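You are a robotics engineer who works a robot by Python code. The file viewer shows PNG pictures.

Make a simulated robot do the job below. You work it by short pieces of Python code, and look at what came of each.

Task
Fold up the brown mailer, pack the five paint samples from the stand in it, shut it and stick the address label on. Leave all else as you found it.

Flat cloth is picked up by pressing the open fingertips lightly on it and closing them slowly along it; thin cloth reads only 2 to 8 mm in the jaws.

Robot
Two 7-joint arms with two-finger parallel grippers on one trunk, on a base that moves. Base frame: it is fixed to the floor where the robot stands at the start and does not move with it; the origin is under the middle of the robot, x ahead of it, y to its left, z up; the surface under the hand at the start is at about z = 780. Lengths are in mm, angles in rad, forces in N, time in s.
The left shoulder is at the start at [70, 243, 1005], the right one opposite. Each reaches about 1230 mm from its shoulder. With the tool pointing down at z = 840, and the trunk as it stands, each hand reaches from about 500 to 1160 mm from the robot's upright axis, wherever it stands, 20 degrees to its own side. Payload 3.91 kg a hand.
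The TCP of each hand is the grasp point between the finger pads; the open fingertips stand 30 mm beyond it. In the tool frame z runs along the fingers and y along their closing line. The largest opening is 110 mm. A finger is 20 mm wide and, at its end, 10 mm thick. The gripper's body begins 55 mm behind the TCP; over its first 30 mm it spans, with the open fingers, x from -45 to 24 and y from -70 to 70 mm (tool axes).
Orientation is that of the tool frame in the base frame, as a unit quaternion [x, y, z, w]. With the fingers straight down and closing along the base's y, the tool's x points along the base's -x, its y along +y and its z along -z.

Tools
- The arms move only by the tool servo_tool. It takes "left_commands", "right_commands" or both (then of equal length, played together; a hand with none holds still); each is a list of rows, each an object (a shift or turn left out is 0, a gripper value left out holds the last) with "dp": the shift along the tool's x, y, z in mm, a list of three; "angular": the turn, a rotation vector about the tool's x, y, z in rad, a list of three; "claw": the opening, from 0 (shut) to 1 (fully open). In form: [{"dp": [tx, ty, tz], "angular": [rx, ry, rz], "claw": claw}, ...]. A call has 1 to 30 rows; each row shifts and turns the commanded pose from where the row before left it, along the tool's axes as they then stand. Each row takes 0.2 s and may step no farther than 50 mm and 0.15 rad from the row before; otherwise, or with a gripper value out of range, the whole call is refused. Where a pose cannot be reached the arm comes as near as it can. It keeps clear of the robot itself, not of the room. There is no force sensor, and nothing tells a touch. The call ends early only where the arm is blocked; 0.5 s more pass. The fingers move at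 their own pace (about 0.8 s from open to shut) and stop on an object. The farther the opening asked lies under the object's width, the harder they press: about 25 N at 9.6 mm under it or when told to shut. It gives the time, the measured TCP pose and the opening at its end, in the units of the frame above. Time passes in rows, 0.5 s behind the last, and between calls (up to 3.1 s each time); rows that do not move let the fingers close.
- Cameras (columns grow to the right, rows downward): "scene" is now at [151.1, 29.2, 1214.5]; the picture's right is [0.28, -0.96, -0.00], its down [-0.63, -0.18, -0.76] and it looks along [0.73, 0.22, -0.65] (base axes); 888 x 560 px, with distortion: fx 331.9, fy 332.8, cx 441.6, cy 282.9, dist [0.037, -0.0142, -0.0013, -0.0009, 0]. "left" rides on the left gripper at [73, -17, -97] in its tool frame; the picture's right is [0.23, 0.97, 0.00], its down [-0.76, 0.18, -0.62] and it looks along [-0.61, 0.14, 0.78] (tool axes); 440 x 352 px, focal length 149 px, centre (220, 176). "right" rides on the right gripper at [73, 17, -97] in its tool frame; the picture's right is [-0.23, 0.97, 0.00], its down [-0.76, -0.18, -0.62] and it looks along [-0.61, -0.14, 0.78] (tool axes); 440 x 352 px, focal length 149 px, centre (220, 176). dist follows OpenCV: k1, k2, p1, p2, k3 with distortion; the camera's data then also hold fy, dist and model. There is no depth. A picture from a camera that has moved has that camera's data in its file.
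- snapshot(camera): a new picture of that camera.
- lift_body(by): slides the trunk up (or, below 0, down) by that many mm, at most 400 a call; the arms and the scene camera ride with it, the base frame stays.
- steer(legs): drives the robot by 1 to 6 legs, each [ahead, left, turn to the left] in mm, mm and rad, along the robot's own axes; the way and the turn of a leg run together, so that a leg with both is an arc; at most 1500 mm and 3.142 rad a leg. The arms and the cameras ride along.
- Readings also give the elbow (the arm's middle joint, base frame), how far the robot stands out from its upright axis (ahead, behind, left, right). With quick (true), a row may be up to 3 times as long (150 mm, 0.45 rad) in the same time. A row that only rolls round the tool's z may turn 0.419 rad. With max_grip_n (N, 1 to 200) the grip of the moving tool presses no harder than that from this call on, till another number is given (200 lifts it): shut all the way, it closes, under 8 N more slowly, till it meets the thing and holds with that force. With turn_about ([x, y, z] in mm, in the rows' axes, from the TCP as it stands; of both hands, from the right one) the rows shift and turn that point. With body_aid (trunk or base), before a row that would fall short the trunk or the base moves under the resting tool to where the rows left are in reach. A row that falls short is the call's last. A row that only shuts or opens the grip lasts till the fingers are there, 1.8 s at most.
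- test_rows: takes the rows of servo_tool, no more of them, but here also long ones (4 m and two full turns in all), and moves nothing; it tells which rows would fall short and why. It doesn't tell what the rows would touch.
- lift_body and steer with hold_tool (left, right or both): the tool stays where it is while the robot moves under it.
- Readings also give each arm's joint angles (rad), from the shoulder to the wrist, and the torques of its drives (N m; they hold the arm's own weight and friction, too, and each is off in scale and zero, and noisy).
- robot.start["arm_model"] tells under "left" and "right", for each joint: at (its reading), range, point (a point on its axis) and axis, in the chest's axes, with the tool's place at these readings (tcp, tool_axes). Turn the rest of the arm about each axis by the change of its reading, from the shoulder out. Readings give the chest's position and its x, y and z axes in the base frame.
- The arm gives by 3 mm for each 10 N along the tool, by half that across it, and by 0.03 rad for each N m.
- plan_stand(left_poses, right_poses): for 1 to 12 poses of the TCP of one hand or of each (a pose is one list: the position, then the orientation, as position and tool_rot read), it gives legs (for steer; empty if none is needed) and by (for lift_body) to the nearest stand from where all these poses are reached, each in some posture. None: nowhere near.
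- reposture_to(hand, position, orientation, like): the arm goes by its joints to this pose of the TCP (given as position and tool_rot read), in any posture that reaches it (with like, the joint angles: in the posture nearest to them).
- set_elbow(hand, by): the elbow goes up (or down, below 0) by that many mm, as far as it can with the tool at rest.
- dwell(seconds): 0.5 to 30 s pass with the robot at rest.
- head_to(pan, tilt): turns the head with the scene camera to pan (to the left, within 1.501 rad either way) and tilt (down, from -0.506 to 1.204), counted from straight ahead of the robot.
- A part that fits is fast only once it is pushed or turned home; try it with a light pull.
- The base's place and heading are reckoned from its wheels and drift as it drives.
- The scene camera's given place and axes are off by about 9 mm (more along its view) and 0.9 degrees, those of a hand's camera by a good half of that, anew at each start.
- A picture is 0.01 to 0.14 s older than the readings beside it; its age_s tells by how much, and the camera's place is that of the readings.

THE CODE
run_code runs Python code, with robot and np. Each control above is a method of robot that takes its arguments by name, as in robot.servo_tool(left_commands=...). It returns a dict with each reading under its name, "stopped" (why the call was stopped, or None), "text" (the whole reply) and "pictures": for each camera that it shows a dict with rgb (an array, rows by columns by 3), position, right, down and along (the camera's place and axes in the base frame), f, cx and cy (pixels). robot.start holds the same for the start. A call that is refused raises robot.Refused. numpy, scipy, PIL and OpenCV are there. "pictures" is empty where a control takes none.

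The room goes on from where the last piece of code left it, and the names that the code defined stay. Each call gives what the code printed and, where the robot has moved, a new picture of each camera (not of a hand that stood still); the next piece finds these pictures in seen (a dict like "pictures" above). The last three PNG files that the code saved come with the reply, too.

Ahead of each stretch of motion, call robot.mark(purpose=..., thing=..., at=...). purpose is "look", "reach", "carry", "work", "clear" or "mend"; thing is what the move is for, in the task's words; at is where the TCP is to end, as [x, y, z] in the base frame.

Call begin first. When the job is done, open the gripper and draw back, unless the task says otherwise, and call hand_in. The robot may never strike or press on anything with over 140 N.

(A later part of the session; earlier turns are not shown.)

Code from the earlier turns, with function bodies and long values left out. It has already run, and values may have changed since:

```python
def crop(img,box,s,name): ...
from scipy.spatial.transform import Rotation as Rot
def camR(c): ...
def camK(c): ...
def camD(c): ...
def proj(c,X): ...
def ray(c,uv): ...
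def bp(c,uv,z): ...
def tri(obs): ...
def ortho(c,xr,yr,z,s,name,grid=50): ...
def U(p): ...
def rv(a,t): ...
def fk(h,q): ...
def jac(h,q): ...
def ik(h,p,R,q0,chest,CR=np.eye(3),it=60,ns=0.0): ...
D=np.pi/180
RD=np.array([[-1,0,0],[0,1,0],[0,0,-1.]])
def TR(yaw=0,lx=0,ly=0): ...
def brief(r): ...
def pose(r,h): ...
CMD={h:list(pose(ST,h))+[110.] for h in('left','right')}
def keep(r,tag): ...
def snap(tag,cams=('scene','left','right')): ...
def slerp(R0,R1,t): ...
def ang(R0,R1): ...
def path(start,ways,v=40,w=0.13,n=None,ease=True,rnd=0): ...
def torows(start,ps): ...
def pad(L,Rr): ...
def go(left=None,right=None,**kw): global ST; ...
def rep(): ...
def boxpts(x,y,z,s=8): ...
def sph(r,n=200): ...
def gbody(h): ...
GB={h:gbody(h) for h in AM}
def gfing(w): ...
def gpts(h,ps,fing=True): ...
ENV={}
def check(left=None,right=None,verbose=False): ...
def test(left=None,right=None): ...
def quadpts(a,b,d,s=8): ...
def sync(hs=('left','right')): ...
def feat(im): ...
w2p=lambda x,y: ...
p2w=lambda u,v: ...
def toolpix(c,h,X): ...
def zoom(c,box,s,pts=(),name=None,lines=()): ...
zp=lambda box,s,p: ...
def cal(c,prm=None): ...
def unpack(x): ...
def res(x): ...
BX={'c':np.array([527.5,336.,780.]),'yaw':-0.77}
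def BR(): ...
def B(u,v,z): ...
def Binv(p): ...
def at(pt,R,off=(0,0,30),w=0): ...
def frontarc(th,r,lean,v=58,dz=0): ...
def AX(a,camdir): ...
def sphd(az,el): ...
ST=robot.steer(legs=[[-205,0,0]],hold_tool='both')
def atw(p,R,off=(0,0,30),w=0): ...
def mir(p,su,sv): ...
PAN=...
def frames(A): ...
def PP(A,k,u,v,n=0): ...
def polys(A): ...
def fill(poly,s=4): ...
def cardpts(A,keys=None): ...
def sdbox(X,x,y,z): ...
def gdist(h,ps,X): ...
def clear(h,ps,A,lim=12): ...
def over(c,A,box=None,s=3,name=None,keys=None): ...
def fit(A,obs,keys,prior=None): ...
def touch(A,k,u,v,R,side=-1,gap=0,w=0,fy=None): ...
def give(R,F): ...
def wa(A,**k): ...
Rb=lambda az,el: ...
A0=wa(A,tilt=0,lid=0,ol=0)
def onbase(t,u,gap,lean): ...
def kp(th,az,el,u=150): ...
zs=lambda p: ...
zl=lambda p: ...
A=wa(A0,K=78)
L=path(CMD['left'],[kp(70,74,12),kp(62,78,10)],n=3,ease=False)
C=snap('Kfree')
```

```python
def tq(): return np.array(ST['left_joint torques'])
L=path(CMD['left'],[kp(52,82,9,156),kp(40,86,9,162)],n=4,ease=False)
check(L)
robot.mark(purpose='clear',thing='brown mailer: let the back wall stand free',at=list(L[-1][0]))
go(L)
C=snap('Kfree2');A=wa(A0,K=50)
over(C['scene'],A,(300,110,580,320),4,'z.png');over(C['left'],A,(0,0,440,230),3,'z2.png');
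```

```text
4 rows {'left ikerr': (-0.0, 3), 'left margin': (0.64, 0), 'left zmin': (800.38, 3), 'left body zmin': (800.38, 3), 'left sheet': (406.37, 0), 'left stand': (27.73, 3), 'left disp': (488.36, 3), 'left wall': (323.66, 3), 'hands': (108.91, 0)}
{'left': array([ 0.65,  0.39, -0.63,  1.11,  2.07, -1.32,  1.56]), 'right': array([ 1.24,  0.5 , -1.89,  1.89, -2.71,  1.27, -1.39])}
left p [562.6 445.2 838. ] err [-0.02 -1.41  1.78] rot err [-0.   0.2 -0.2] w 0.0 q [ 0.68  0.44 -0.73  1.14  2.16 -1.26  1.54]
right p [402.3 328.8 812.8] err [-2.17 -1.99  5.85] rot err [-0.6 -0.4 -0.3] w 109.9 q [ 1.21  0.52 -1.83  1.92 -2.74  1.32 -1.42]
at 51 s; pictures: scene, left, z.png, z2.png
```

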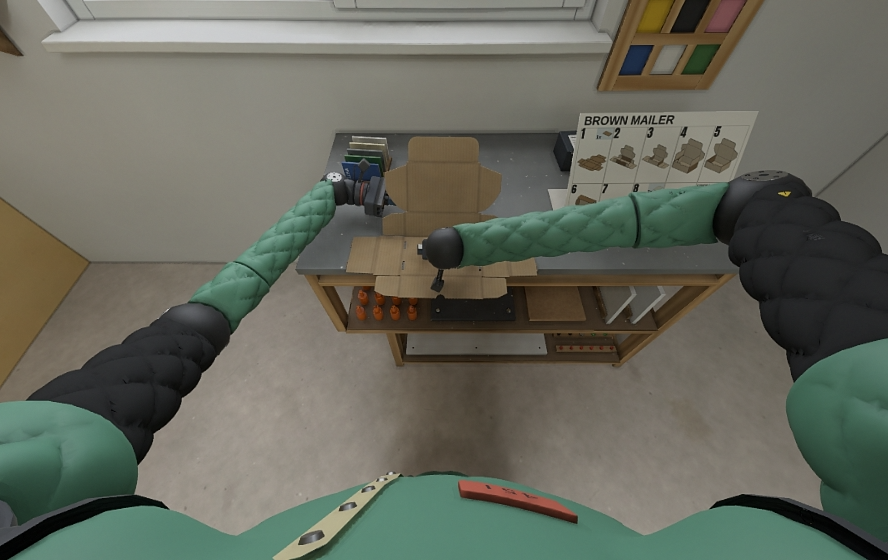

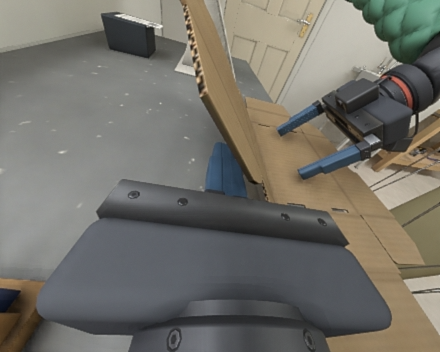

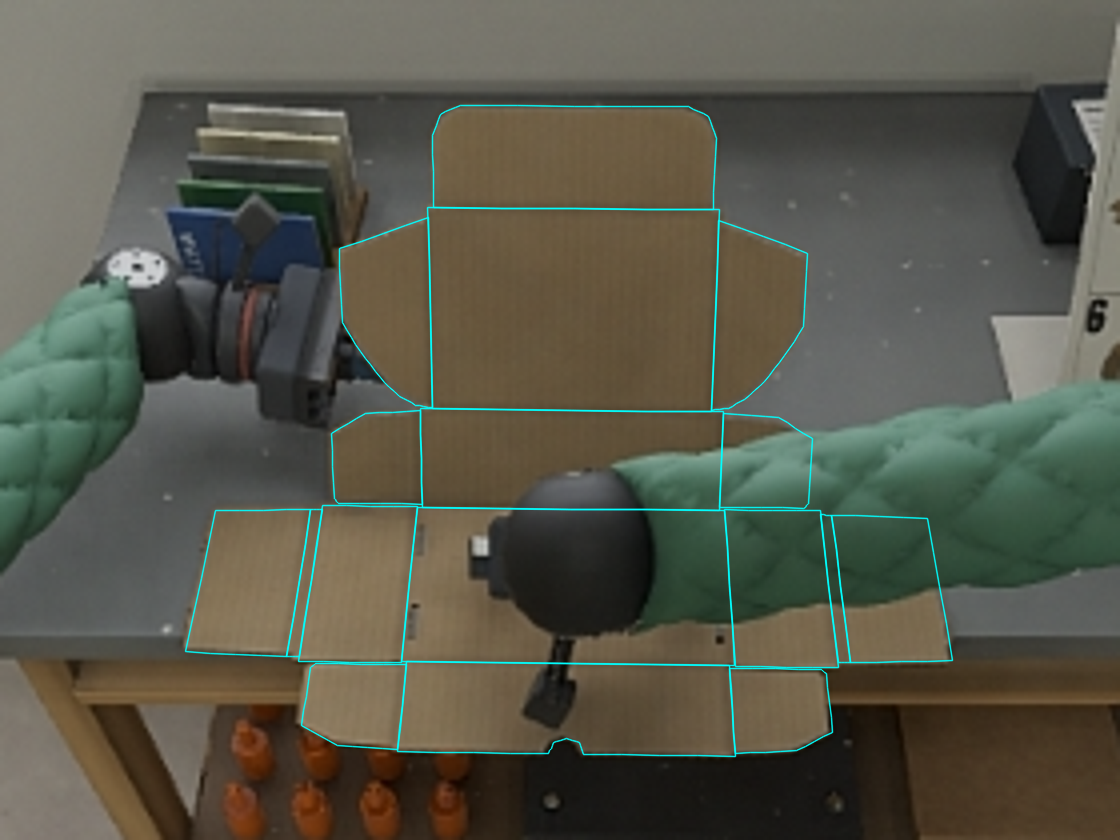

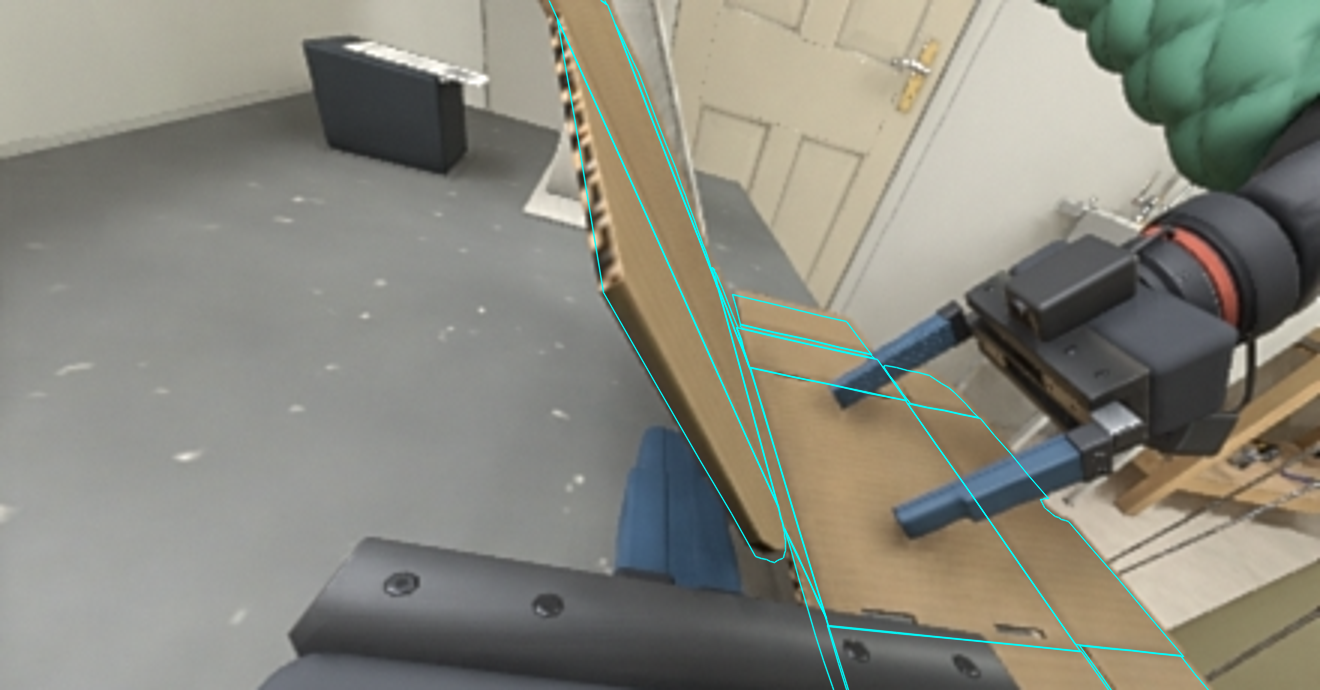

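```python
A=wa(A0,K=50.5)
def Rlean(yaw,tocam): return rv([0,0,1],yaw*D)@rv([0,1,0],-tocam*D)@RD
for yaw in (40,48,55):
    Rh=Rlean(yaw,15);h2=at((15,-215,2.3),Rh,(10,0,30),72)
    print(yaw,[Binv(h2[0]+h2[1]@np.array([10,y,30])) for y in(-41,41)],[(th,clear('right',h2,wa(A0,K=th),25)) for th in(110,130,150,170)])
    Rr=path(CMD['right'],[(CMD['right'][0]+[0,0,25],CMD['right'][1],100),(h2[0]+[0,0,18],h2[1],72),h2],v=30,rnd=12);check(None,Rr)
def kq(th,az,el,u,v=80): return touch(wa(A0,K=th),'lid' if u>134.7 else 'K',u,v,Rb(az,el))
KW=[(52,82,9,158,80),(65,77,10,153,80),(80,72,13,145,80),(95,67,18,136,78),(110,63,25,129,74),(125,62,33,124,70),(140,64,41,121,66),(155,68,47,119,62),(170,72,50,118,60)]
for k in KW: print(k[0],clear('left',kq(*k),wa(A0,K=k[0]),10))
check(path(CMD['left'],[kq(*k) for k in KW],v=15))
```

```text
40 [array([  41.35, -246.41,    2.3 ]), array([ -11.35, -183.59,    2.3 ])] [(110, {'B:dr': 17.6, 'f:or': 2.8, 'f:sr': 1.2, 'f:ir': 1.2}), (130, {'f:dr': 19.2, 'B:dr': -2.0, 'f:or': 2.8, 'f:sr': 1.2, 'f:ir': 1.2}), (150, {'f:Ker': 22.5, 'f:or': 2.8, 'f:sr': 1.2, 'f:ir': 1.2}), (170, {'f:Ker': 13.4, 'f:or': 2.8, 'f:sr': 1.2, 'f:ir': 1.2})]
11 rows {'right ikerr': (-0.0, 10), 'right margin': (0.15, 0), 'right zmin': (782.5, 10), 'right body zmin': (823.07, 0), 'right sheet': (79.72, 10), 'right stand': (262.53, 0), 'right disp': (278.42, 10), 'right wall': (446.75, 9), 'hands': (123.7, 0)}
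{'left': array([ 0.62,  0.35, -0.53,  1.11,  1.98, -1.37,  1.58]), 'right': array([ 1.38,  0.84, -1.93,  1.83, -1.97,  0.89, -2.68])}
48 [array([  45.47, -242.43,    2.3 ]), array([ -15.47, -187.57,    2.3 ])] [(110, {'B:dr': 22.9, 'f:or': 4.1, 'f:sr': 1.4, 'f:ir': 1.2}), (130, {'B:dr': -3.6, 'f:or': 4.1, 'f:sr': 1.4, 'f:ir': 1.2}), (150, {'f:or': 4.1, 'f:sr': 1.4, 'f:ir': 1.2}), (170, {'f:Ker': 18.8, 'f:or': 4.1, 'f:sr': 1.4, 'f:ir': 1.2})]
11 rows {'right ikerr': (-0.0, 10), 'right margin': (0.15, 0), 'right zmin': (782.5, 10), 'right body zmin': (823.34, 0), 'right sheet': (79.05, 10), 'right stand': (262.56, 0), 'right disp': (279.75, 10), 'right wall': (441.39, 9), 'hands': (123.66, 0)}
{'left': array([ 0.62,  0.35, -0.53,  1.11,  1.98, -1.37,  1.58]), 'right': array([ 1.45,  0.82, -2.02,  1.82, -1.89,  0.82, -2.84])}
55 [array([  48.59, -238.52,    2.3 ]), array([ -18.59, -191.48,    2.3 ])] [(110, {'f:or': 5.3, 'f:sr': 2.8, 'f:ir': 1.2}), (130, {'B:dr': -1.9, 'f:or': 5.3, 'f:sr': 2.8, 'f:ir': 1.2}), (150, {'f:or': 5.3, 'f:sr': 2.8, 'f:ir': 1.2}), (170, {'f:Ker': 23.7, 'f:or': 5.3, 'f:sr': 2.8, 'f:ir': 1.2})]
12 rows {'right ikerr': (-0.0, 11), 'right margin': (0.02, 11), 'right zmin': (782.5, 11), 'right body zmin': (823.26, 0), 'right sheet': (75.12, 11), 'right stand': (262.55, 0), 'right disp': (282.43, 11), 'right wall': (437.78, 10), 'hands': (123.68, 0)}
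{'left': array([ 0.62,  0.35, -0.52,  1.11,  1.98, -1.37,  1.59]), 'right': array([ 1.51,  0.8 , -2.1 ,  1.81, -1.82,  0.77, -2.98])}
52 {'f:lid': 0.3, 'B:Kel': 8.0, 'f:dl': -3.1, 'B:dl': 3.0}
65 {'f:lid': 0.6, 'f:dl': -0.7, 'B:dl': 4.3}
80 {'f:K': 4.4, 'f:lid': 1.2, 'f:Kel': 9.2, 'f:dl': 1.2, 'B:dl': 7.3}
95 {'f:K': 0.6, 'f:lid': 0.3, 'f:Kel': 6.0, 'f:dl': 5.1, 'B:dl': 7.8}
110 {'f:K': 0.7, 'f:lid': 2.0, 'f:Kel': 9.3, 'f:dl': 9.8, 'B:dl': 6.8}
125 {'f:K': 1.0, 'f:lid': 4.7}
140 {'f:K': 1.3, 'f:lid': 7.2}
155 {'f:K': 1.3, 'f:lid': 9.1}
170 {'f:K': 1.5, 'f:lid': 9.7}
13 rows {'left ikerr': (-0.0, 12), 'left margin': (0.51, 6), 'left zmin': (792.08, 12), 'left body zmin': (803.89, 0), 'left sheet': (383.43, 12), 'left stand': (28.79, 0), 'left disp': (489.61, 0), 'left wall': (316.93, 6), 'hands': (1.3, 12)}
{'left': array([ 0.81,  0.63, -1.1 ,  1.58,  1.62, -1.24,  1.94]), 'right': array([ 1.29,  0.49, -1.94,  1.89, -2.7 ,  1.25, -1.34])}
at 51 s; pictures: none, as the robot has not moved
```

```python
Rh=Rlean(42,25);h2=at((15,-216,2.3),Rh,(10,0,30),72);HOLD=[h2[0]+give(h2[1],(0,0,-22)),h2[1],72]
print([(th,clear('right',h2,wa(A0,K=th),25)) for th in(110,120,130,140,150,170)])
Rr=path(CMD['right'],[(CMD['right'][0]+[0,0,25],CMD['right'][1],100),(h2[0]+[0,0,16],h2[1],72)],v=32,rnd=12)
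Rr+=[[h2[0]+[0,0,5],h2[1],72],h2,[(h2[0]+HOLD[0])/2,h2[1],72],HOLD]
n=len(Rr)
L=[CMD['left']]*(n-1)+path(CMD['left'],[kq(*k) for k in KW],v=13,w=0.1)
check(L,Rr)
robot.mark(purpose='work',thing='brown mailer: crease the back wall',at=list(L[-1][0]))
go(L,Rr)
C=snap('K170');A=wa(A0,K=170)
over(C['scene'],A,(300,150,580,360),4,'z.png');over(C['left'],A,(0,0,440,230),3,'z2.png');
```

```text
[(110, {'f:or': 4.6, 'f:sr': 1.3, 'f:ir': 1.2}), (120, {'B:dr': 19.1, 'f:or': 4.6, 'f:sr': 1.3, 'f:ir': 1.2}), (130, {'B:dr': 1.5, 'f:or': 4.6, 'f:sr': 1.3, 'f:ir': 1.2}), (140, {'B:dr': 15.2, 'f:or': 4.6, 'f:sr': 1.3, 'f:ir': 1.2}), (150, {'f:or': 4.6, 'f:sr': 1.3, 'f:ir': 1.2}), (170, {'f:Ker': 16.3, 'f:or': 4.6, 'f:sr': 1.3, 'f:ir': 1.2})]
28 rows {'left ikerr': (-0.0, 27), 'left margin': (0.46, 19), 'left zmin': (792.08, 27), 'left body zmin': (800.38, 12), 'left sheet': (383.43, 27), 'left stand': (27.73, 12), 'left disp': (488.36, 12), 'left wall': (316.8, 20), 'right ikerr': (-0.0, 27), 'right margin': (0.15, 0), 'right zmin': (776.49, 27), 'right body zmin': (823.64, 0), 'right sheet': (76.25, 13), 'right stand': (262.58, 0), 'right disp': (283.81, 13), 'right wall': (461.65, 9), 'hands': (123.63, 0)}
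{'left': array([ 0.75,  0.6 , -1.01,  1.58,  1.57, -1.29,  1.94]), 'right': array([ 1.35,  0.9 , -1.93,  1.87, -2.11,  0.71, -2.65])}
left p [441.7 421.  839.1] err [ 6.75  3.9  17.61] rot err [-0.4 -0.9 -0. ] w 0.0 q [ 0.8   0.63 -1.05  1.6   1.6  -1.26  1.95]
right p [420.5 117.8 813.6] err [-0.47 -3.47  5.7 ] rot err [-0.  -0.2  0.4] w 72.0 q [ 1.52  0.86 -2.15  1.89 -2.12  0.61 -2.55]
at 57 s; pictures: scene, right, left, z.png, z2.png
```

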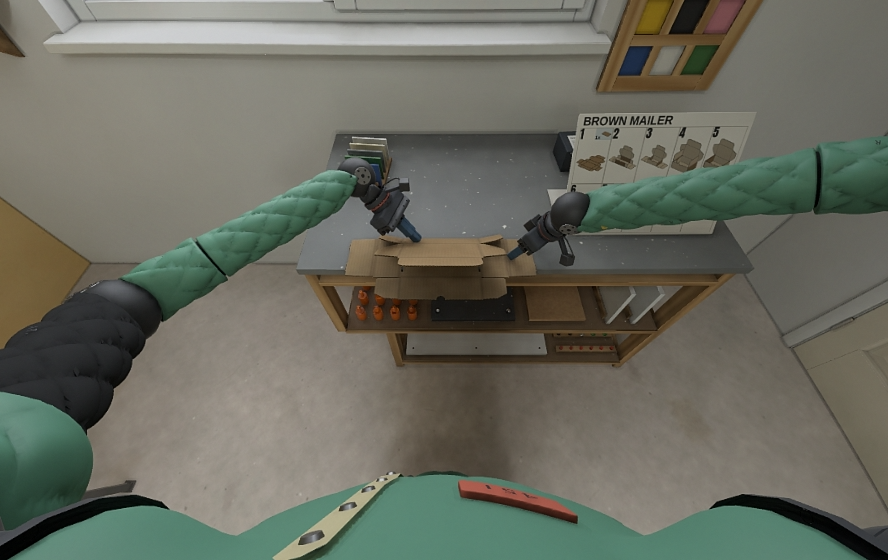

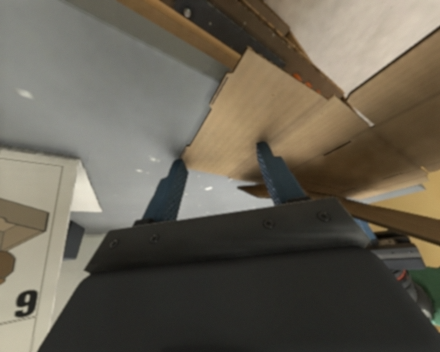

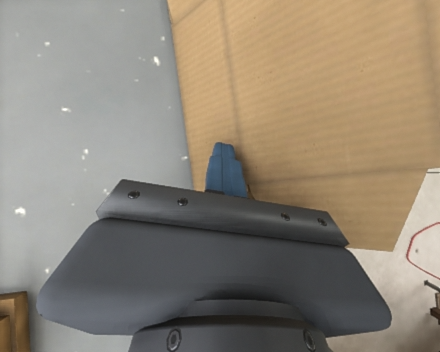

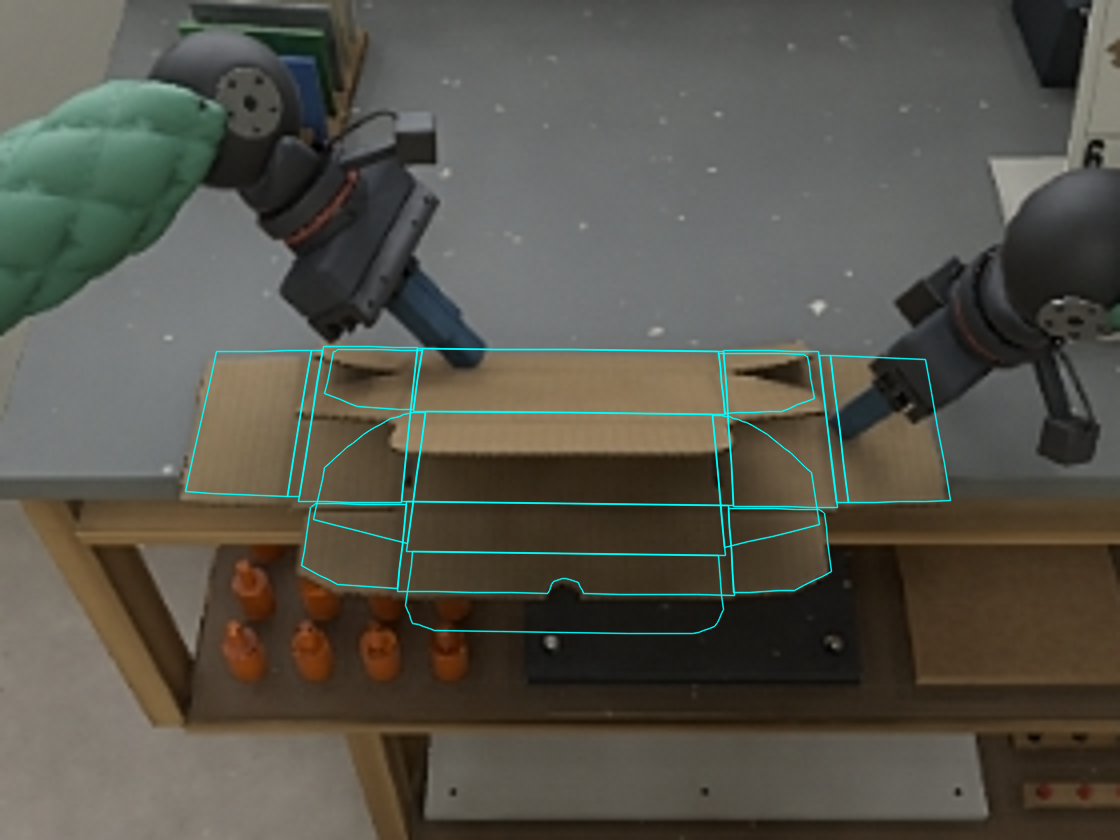

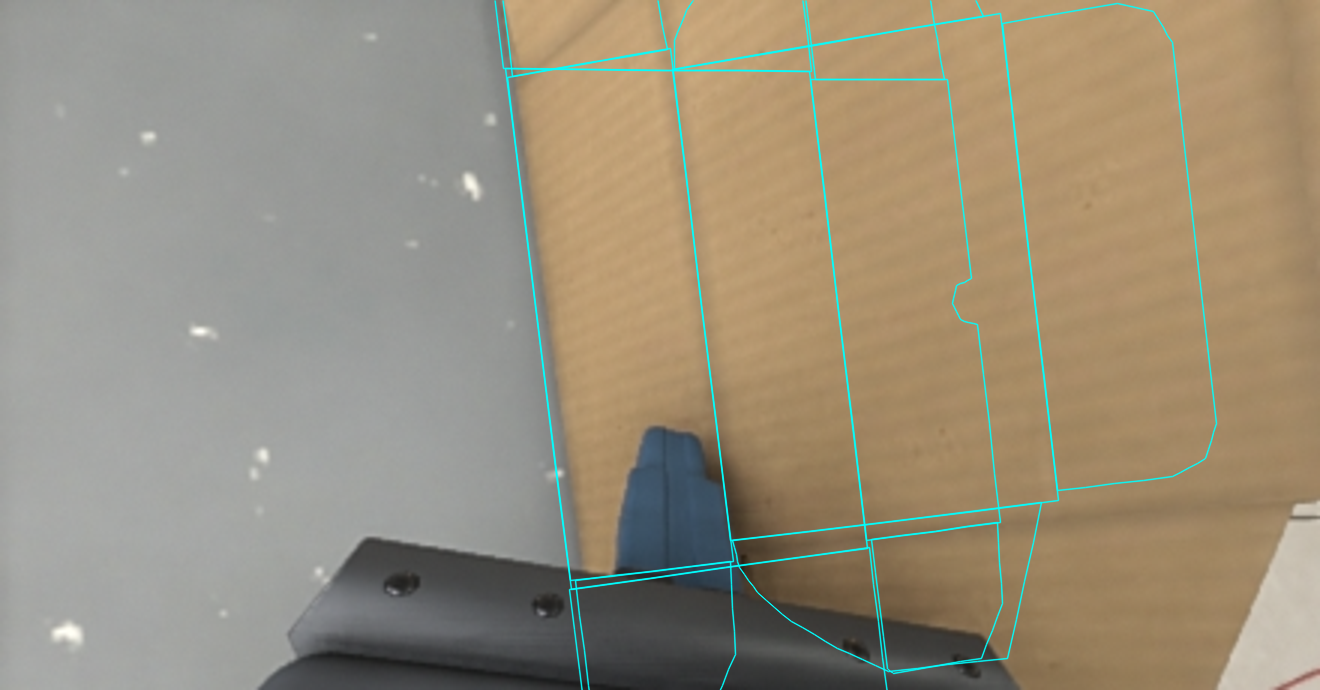

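```python
zs=lambda p:zp((300,150),4,p)
A=wa(A0,K=142)
fit(A,[(C['scene'],'tuck',326.5,0,zs((562,452))),(C['scene'],'dl',238,156.5,zs((298,412))),(C['scene'],'dr',238,-156.5,zs((830,412))),(C['scene'],'il',-61,250,zs((180,498))),(C['scene'],'il',61,250,zs((210,357))),(C['scene'],'ir',-61,-250,zs((944,500))),(C['scene'],'F',-135.3,0,zs((565,599)))],['K','x','y','yaw'])
L=path(CMD['left'],[kq(*k) for k in KW[::-1][1:]],v=17,w=0.12)
robot.mark(purpose='clear',thing='brown mailer: let the back wall stand free',at=list(L[-1][0]))
go(L)
C=snap('Kfree3');A=wa(A0,K=65)
over(C['scene'],A,(300,110,580,320),4,'z.png');over(C['left'],A,(0,0,440,230),3,'z2.png');
```

```text
{'K': 143.4, 'x': 407.6, 'y': 341.6, 'yaw': -0.1} res [-0.1  0.2 -0.6 -0.2  0.1 -0.1  0.2  0.2 -0.1  0.2  0.9 -0.  -0.4 -0.5]
left p [546.2 447.5 850.8] err [ 0.26 -3.33  1.65] rot err [ 0.1  0.3 -0.1] w 0.0 q [ 0.69  0.47 -0.75  1.17  2.18 -1.31  1.55]
right p [420.8 118.3 813.5] err [-0.17 -2.97  5.6 ] rot err [ 0.2 -0.2  0.3] w 71.9 q [ 1.52  0.86 -2.15  1.89 -2.13  0.61 -2.54]
at 60 s; pictures: scene, left, z.png, z2.png
```

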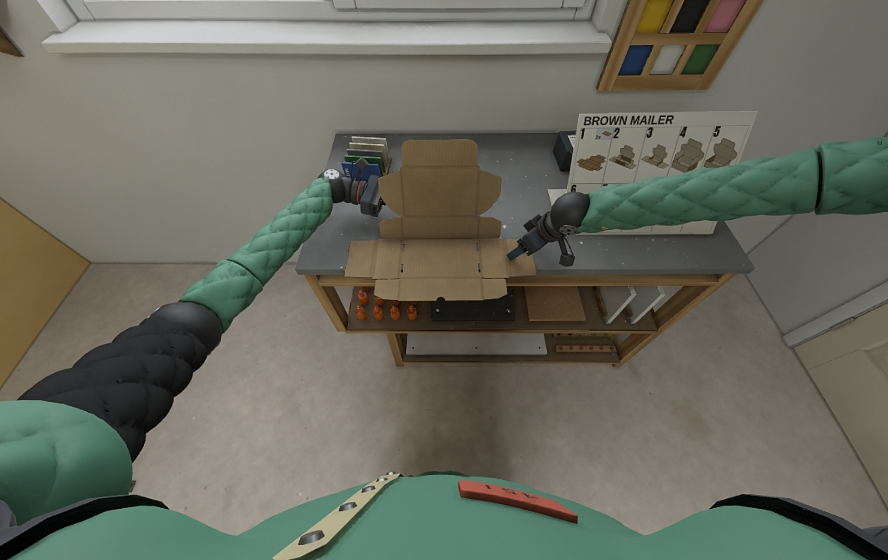

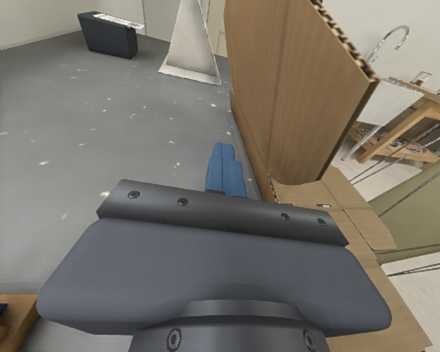

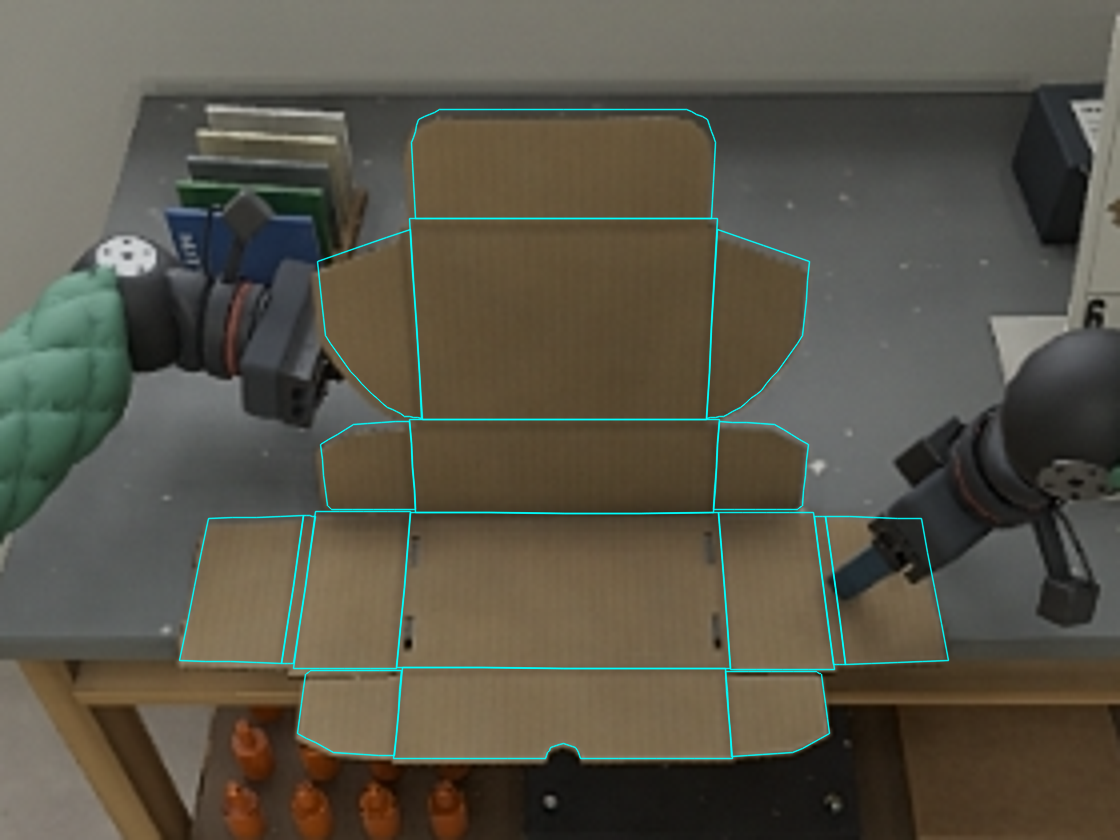

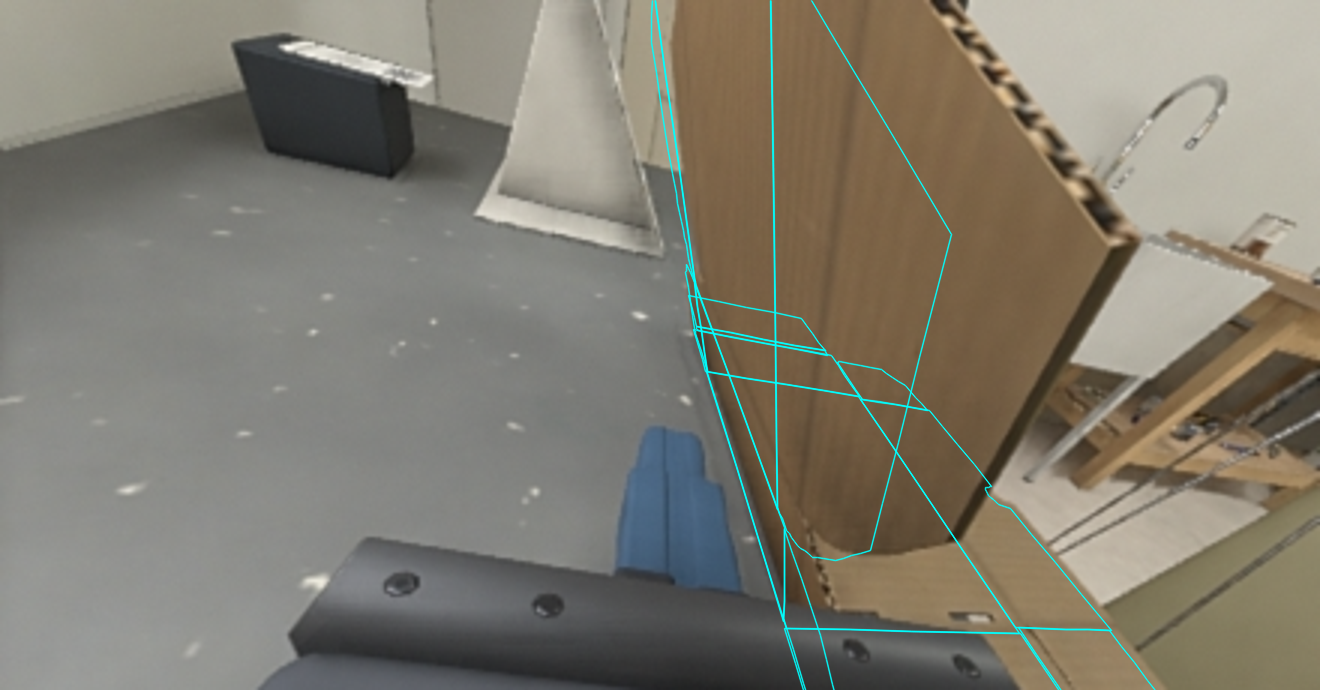

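```python
zs=lambda p:zp((300,110),4,p)
A=wa(A0,K=69)
fit(A,[(C['scene'],'tuck',326.5,0,zs((562,117))),(C['scene'],'tuck',264.5,0,zs((562,226))),(C['scene'],'dl',238,156.5,zs((312,268))),(C['scene'],'dr',238,-156.5,zs((809,266))),(C['scene'],'il',-61,250,zs((180,665))),(C['scene'],'il',61,250,zs((210,522))),(C['scene'],'ir',-61,-250,zs((944,665))),(C['scene'],'F',-135.3,105,zs((394,762))),(C['scene'],'F',-135.3,-105,zs((730,763))),(C['scene'],'base',66.7,-108.5,zs((718,515))),(C['scene'],'base',66.7,108.5,zs((410,516)))],['K','x','y','yaw'])
over(C['left'],A,(0,0,440,230),3,'z2.png');over(C['right'],A,(0,0,440,230),3,'z.png')
import itertools,time
def envd(P_):
    return min(t.query(P_)[0].min() for t in ENV.values())
def plan(h,steps,cands,other=None,want=10,wrot=1.0,pref=None,start=None):
    "steps: (A, pose maker of R, panels the fingers may touch); picks one R per step"
    Rs=[AX(sphd(az,el),(0,0,1) if el<89 else -sphd(az,0))@rv([0,0,1],ro*D) for az,el,ro in cands];Q=Rot.from_matrix(Rs).as_quat()
    T=2*np.arccos(np.clip(np.abs(Q@Q.T),0,1));cost=[];poses=[];oth=gpts('left' if h=='right' else 'right',other)[::3] if other else None
    ch=np.array(ST['chest position']);CR=np.array(ST['chest axes']).T;q0_=np.array(ST[h+'_joint angles']);gb=GB[h][::6]
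    jm=None
    for A_,mk,ok in steps:
        cp=cardpts(A_);Xo=np.vstack([v[::2] for k,v in cp.items() if k not in ok]);Xk=np.vstack([v[::2] for k,v in cp.items() if k in ok]);cs=[];ps=[mk(R) for R in Rs]
        if oth is not None: Xo=np.vstack([Xo,oth])
        if jm is None:
            mid=steps[len(steps)//2][1];jm=[]
            for R in Rs:
                p=mid(R);q,e,m,_=ik(h,p[0],p[1],q0_,ch,CR,it=40,ns=0.1);jm.append(0.5*max(0,0.35-m)/0.1+(30 if e>1 else 0))
        for p,j in zip(ps,jm):
            f,b=gdist(h,p,Xo);f2,b2=gdist(h,p,Xk);G=gb@p[1].T+p[0];tb=G[G[:,0]>355]
            d=min(b.min(),b2.min(),f.min()+4,(tb[:,2].min()-782) if len(tb) else 99,envd(G)-15)
            cs.append(max(0,want-d)**2/30+max(0,-f2.min())*0.5+j+(pref(p[1]) if pref else 0))
        cost.append(np.array(cs));poses.append(ps)
    V=cost[0]+wrot*np.array([ang(start if start is not None else CMD[h][1],R) for R in Rs]);bk=[]
    for c_ in cost[1:]:
        M=V[:,None]+wrot*(T+3*T**2);bk.append(M.argmin(0));V=M.min(0)+c_
    i=int(V.argmin());ids=[i]
    for b in bk[::-1]: i=int(b[i]);ids.append(i)
    ids=ids[::-1]
    for k,i in enumerate(ids): print(cands[i],round(cost[k][i],1),clear(h,poses[k][i],steps[k][0],10))
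    return [poses[k][i] for k,i in enumerate(ids)]
t0=time.time()
HB=at((18,-52,2.3),TR(0,5),(-10,0,30),60)
st=[(wa(A,Kel=a),(lambda R,a=a:touch(wa(A,Kel=a),'Kel',102,152,R,gap=8 if a==0 else 0)),['Kel']) for a in(0,20,45,70,95,120,140)]
W=plan('left',st,list(itertools.product((60,75,90,105,120),(15,25,35,45,60),(-30,0,30))),HB);print(time.time()-t0)
```

```text
{'K': 67.9, 'x': 404.5, 'y': 342.0, 'yaw': 0.0} res [-0.2 -0.2 -0.  -0.2  0.4  0.1  0.4  0.5 -0.6 -0.2 -0.9 -0.1  1.  -0.3 -0.3  0.1  0.4 -0.2 -0.1  0.2 -0.2 -0. ]
(105, 25, 0) 0.2 {'f:Kel': -0.3}
(105, 25, 0) 0.0 {'f:Kel': -0.7}
(105, 25, 0) 0.0 {'f:Kel': 1.5}
(105, 25, 0) 0.0 {'f:Kel': 1.6}
(105, 25, 0) 0.0 {'f:Kel': 1.5}
(105, 25, 0) 0.0 {'f:Kel': 1.4}
(105, 25, 0) 0.0 {'f:Kel': 0.9}
11.055140495300293
at 60 s; pictures: z2.png, z.png
```

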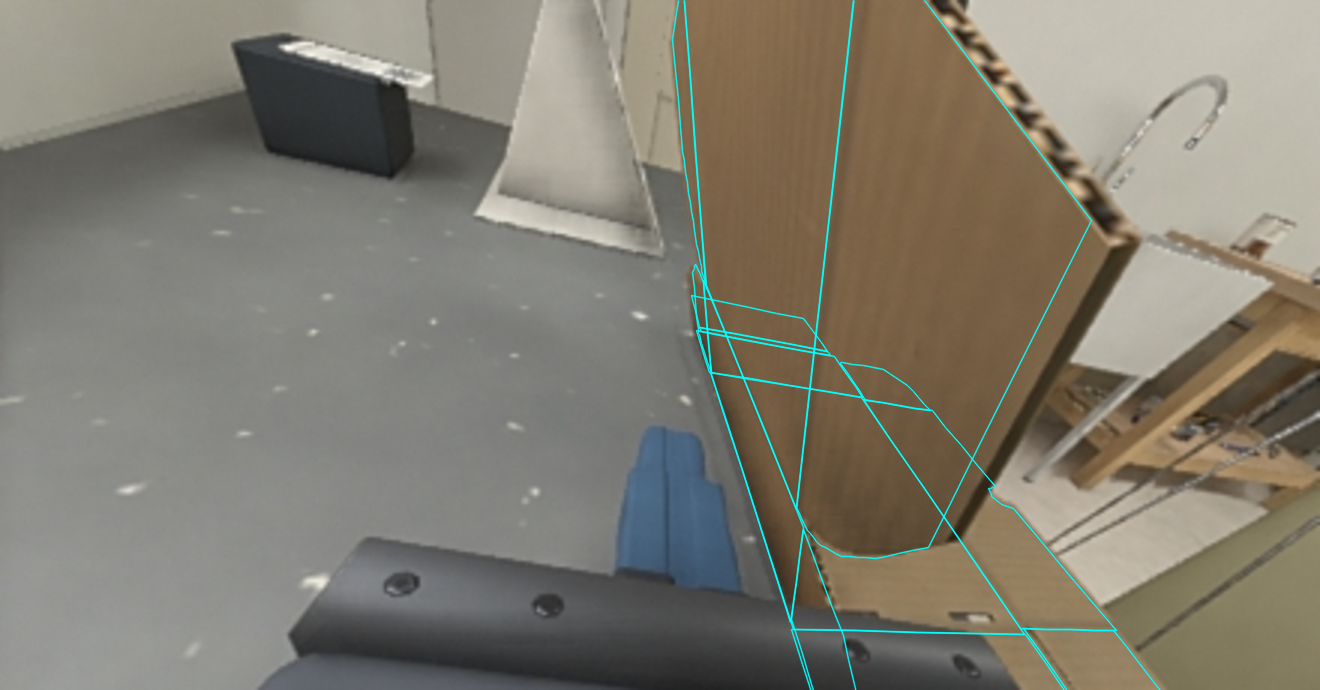

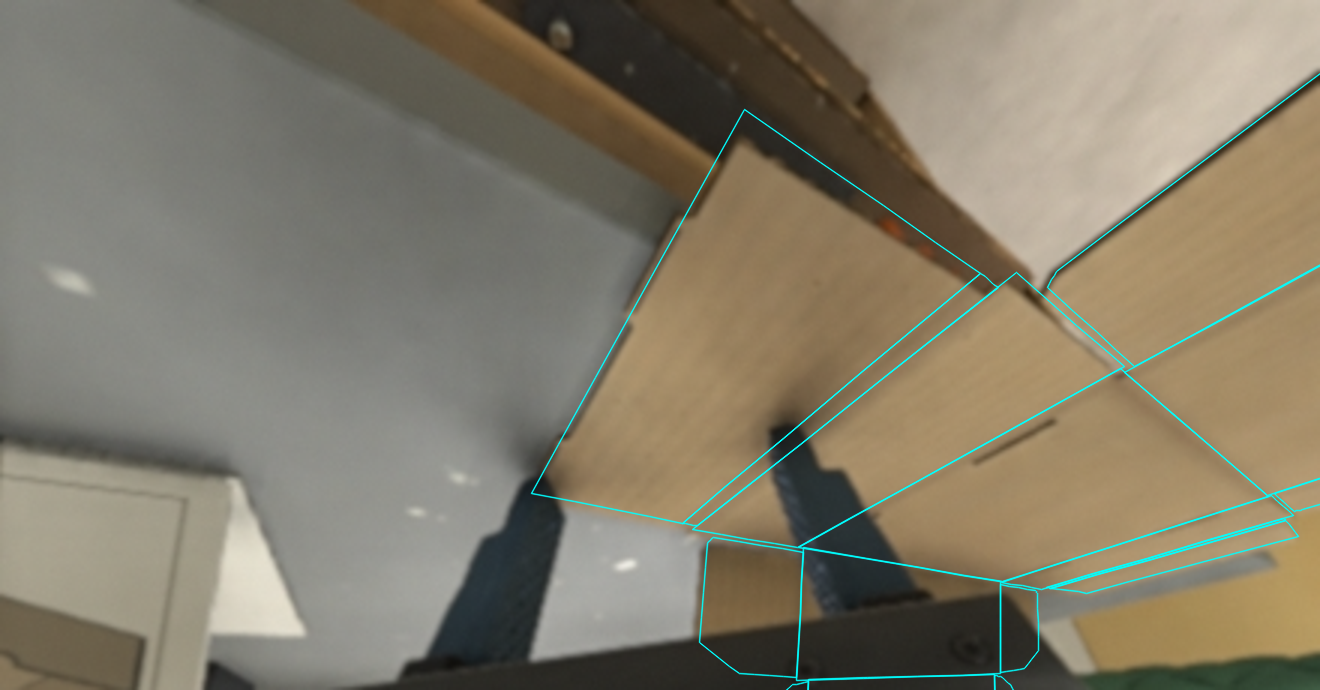

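```python
A['K']=69.5;BX['c'][:2]=[405.3,342];BX['yaw']=0
def holdrows(h,pose_,lift=30,F=20,v=32,via=None):
    c=CMD[h];ws=[(c[0]+[0,0,lift],c[1],c[2])]+(via or [])+[(pose_[0]+[0,0,18],pose_[1],pose_[2])]
    R_=path(c,ws,v=v,rnd=12);H_=[pose_[0]+give(pose_[1],(0,0,-F)),pose_[1],pose_[2]]
    return R_+[[pose_[0]+[0,0,6],pose_[1],pose_[2]],pose_,[(pose_[0]+H_[0])/2,pose_[1],pose_[2]],H_]
HB=at((18,-52,2.3),TR(0,5),(-10,0,30),60)
Rr=holdrows('right',HB,F=18)
def ke(a,az,el=24,gap=0,e=47): return touch(wa(A,Kel=a),'Kel',103,105+e,Rb(az,el),gap=gap)
s0=ke(0,88,20,12)
L=path(CMD['left'],[(CMD['left'][0]+[5,45,-3],Rb(86,14),0),s0],v=16,rnd=10)
L=[CMD['left']]*max(0,len(Rr)-len(L)-1)+L
print([clear('left',p,A,5) for p in L[-8:]],[clear('right',p,A,5) for p in Rr])
L+=path(s0,[ke(0,89,21)]+[ke(a,az) for a,az in[(15,92),(35,96),(55,100),(75,103),(95,106),(115,109),(132,112),(148,114)]],v=14)
check(L,Rr)
robot.mark(purpose='work',thing='brown mailer: fold the back-left ear in',at=list(L[-1][0]))
go(L,Rr)
C=snap('Kel148');A['Kel']=140
over(C['scene'],A,(300,110,580,320),4,'z.png');over(C['left'],A,(0,0,440,230),3,'z2.png');
```

```text
[{}, {}, {}, {}, {}, {}, {}, {}] [{}, {}, {}, {}, {}, {}, {}, {}, {}, {}, {}, {'f:base': 1.3}, {'f:base': -1.1}, {'f:base': -3.8}]
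26 rows {'left ikerr': (-0.0, 25), 'left margin': (0.64, 4), 'left zmin': (793.39, 12), 'left body zmin': (793.39, 12), 'left sheet': (398.3, 25), 'left stand': (36.5, 0), 'left disp': (498.56, 0), 'left wall': (327.45, 0), 'right ikerr': (-0.0, 25), 'right margin': (0.44, 1), 'right zmin': (777.12, 13), 'right body zmin': (854.09, 0), 'right sheet': (79.14, 0), 'right stand': (249.68, 13), 'right disp': (283.81, 0), 'right wall': (416.55, 9), 'hands': (49.47, 25)}
{'left': array([ 0.36,  0.6 , -0.63,  1.75,  1.45, -0.74,  2.3 ]), 'right': array([ 1.27,  0.51, -1.75,  1.65, -1.79,  1.31, -1.96])}
left p [446.2 434.8 836.6] err [ 0.86 -0.64 -1.46] rot err [-0. -0. -0.] w 0.0 q [ 0.53  0.73 -0.91  1.76  1.56 -0.54  2.35]
right p [417.7 288.4 813. ] err [ 1.98 -1.6   5.12] rot err [ 0.1 -0.1 -0.2] w 59.6 q [ 1.48  0.47 -2.03  1.68 -1.64  1.11 -1.92]
at 67 s; pictures: scene, right, left, z.png, z2.png
```

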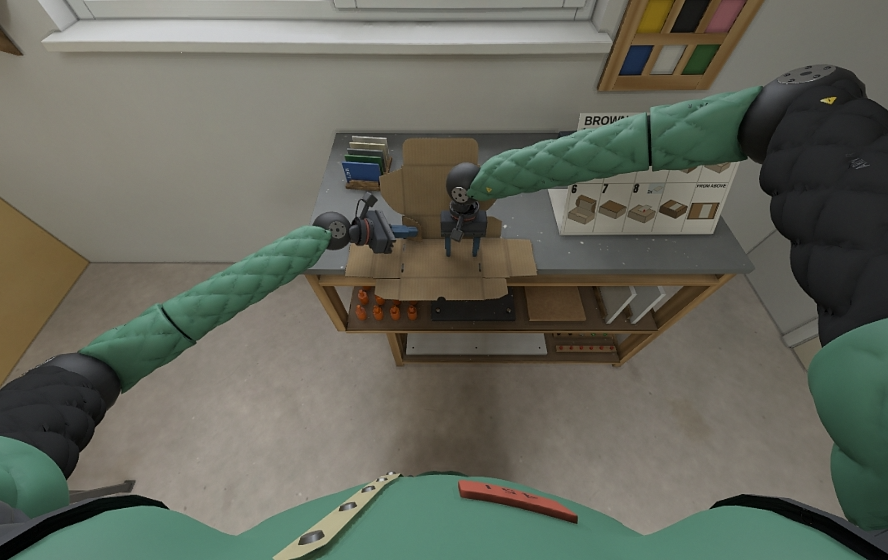

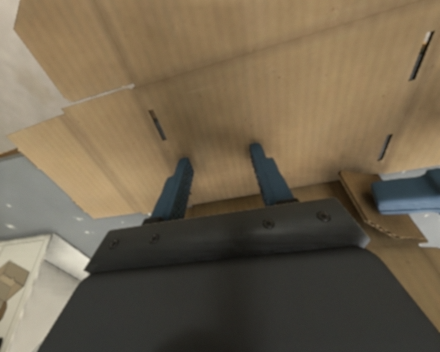

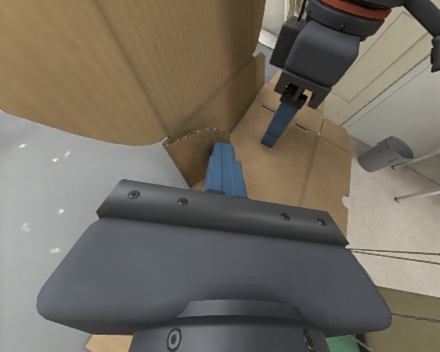

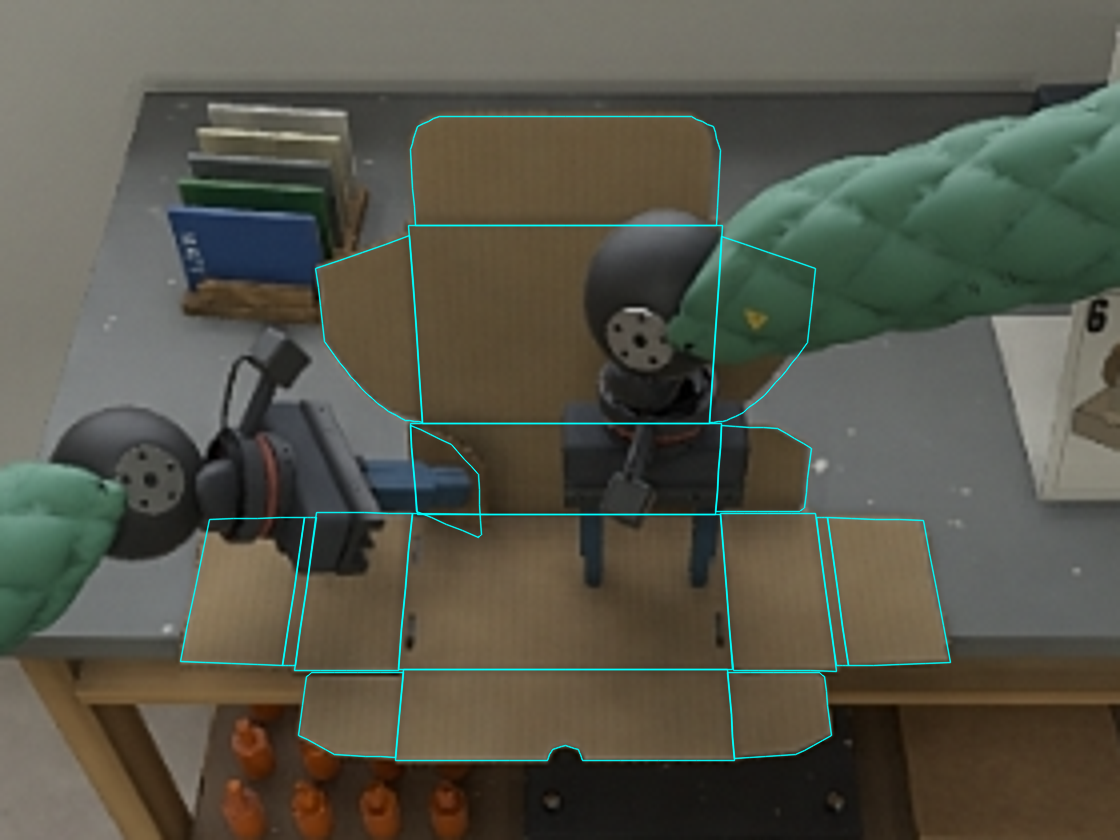

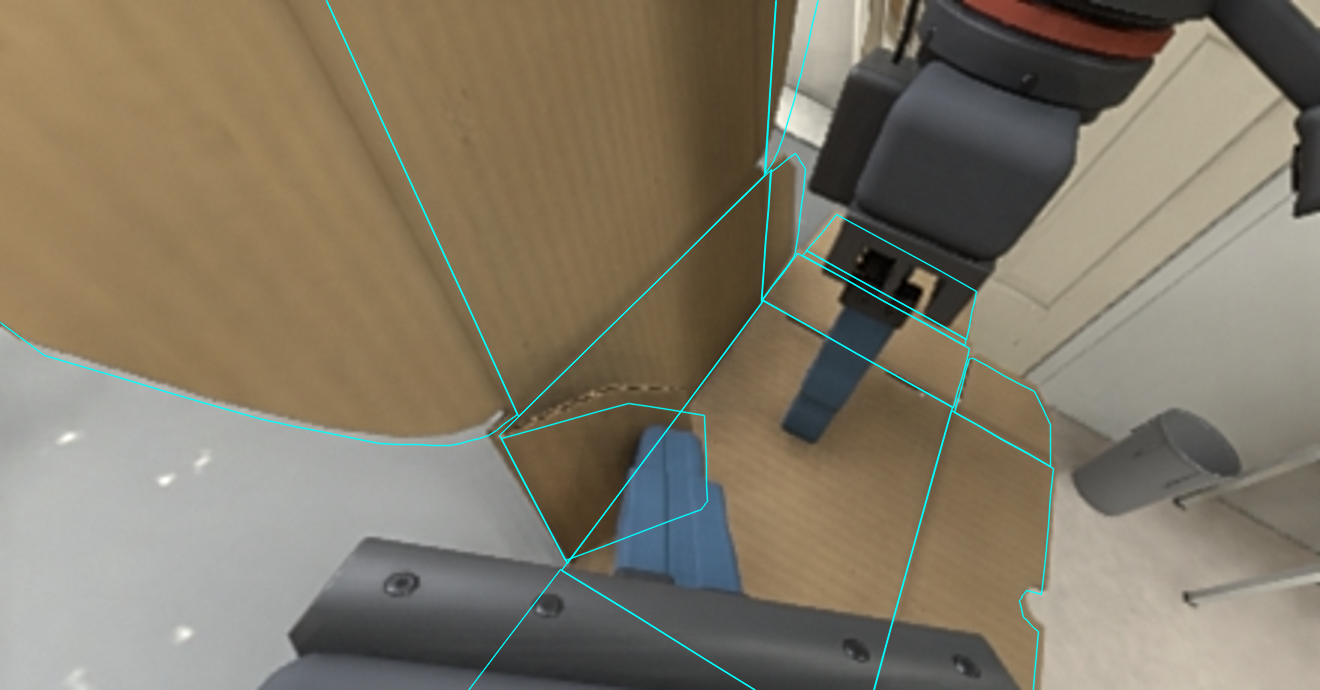

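```python
robot.mark(purpose='work',thing='brown mailer: hold the ear crease',at=list(CMD['left'][0]))
ST=robot.dwell(seconds=10)
L=path(CMD['left'],[ke(125,112),ke(100,112),ke(80,114,28,4),(ke(80,114,28,4)[0]+[-25,45,20],Rb(120,32),0)],v=20,rnd=8)
robot.mark(purpose='clear',thing='brown mailer: let the ear go',at=list(L[-1][0]))
go(L)
C=snap('Kelfree');A['Kel']=75
over(C['scene'],A,(330,180,500,300),7,'z.png');over(C['left'],A,(0,0,440,230),3,'z2.png');over(C['right'],A,(240,60,440,260),5,'z3.png');
```

```text
left p [408.3 535.5 865.7] err [ 0.38 -3.03  0.98] rot err [ 0.3 -0.1  0.1] w 0.0 q [ 0.51  0.95 -0.9   1.92  1.39 -0.55  2.63]
right p [417.8 288.4 813. ] err [ 2.08 -1.6   5.12] rot err [-0.  -0.2 -0.2] w 59.6 q [ 1.48  0.47 -2.03  1.68 -1.64  1.11 -1.92]
at 79 s; pictures: scene, left, z.png, z2.png, z3.png
```

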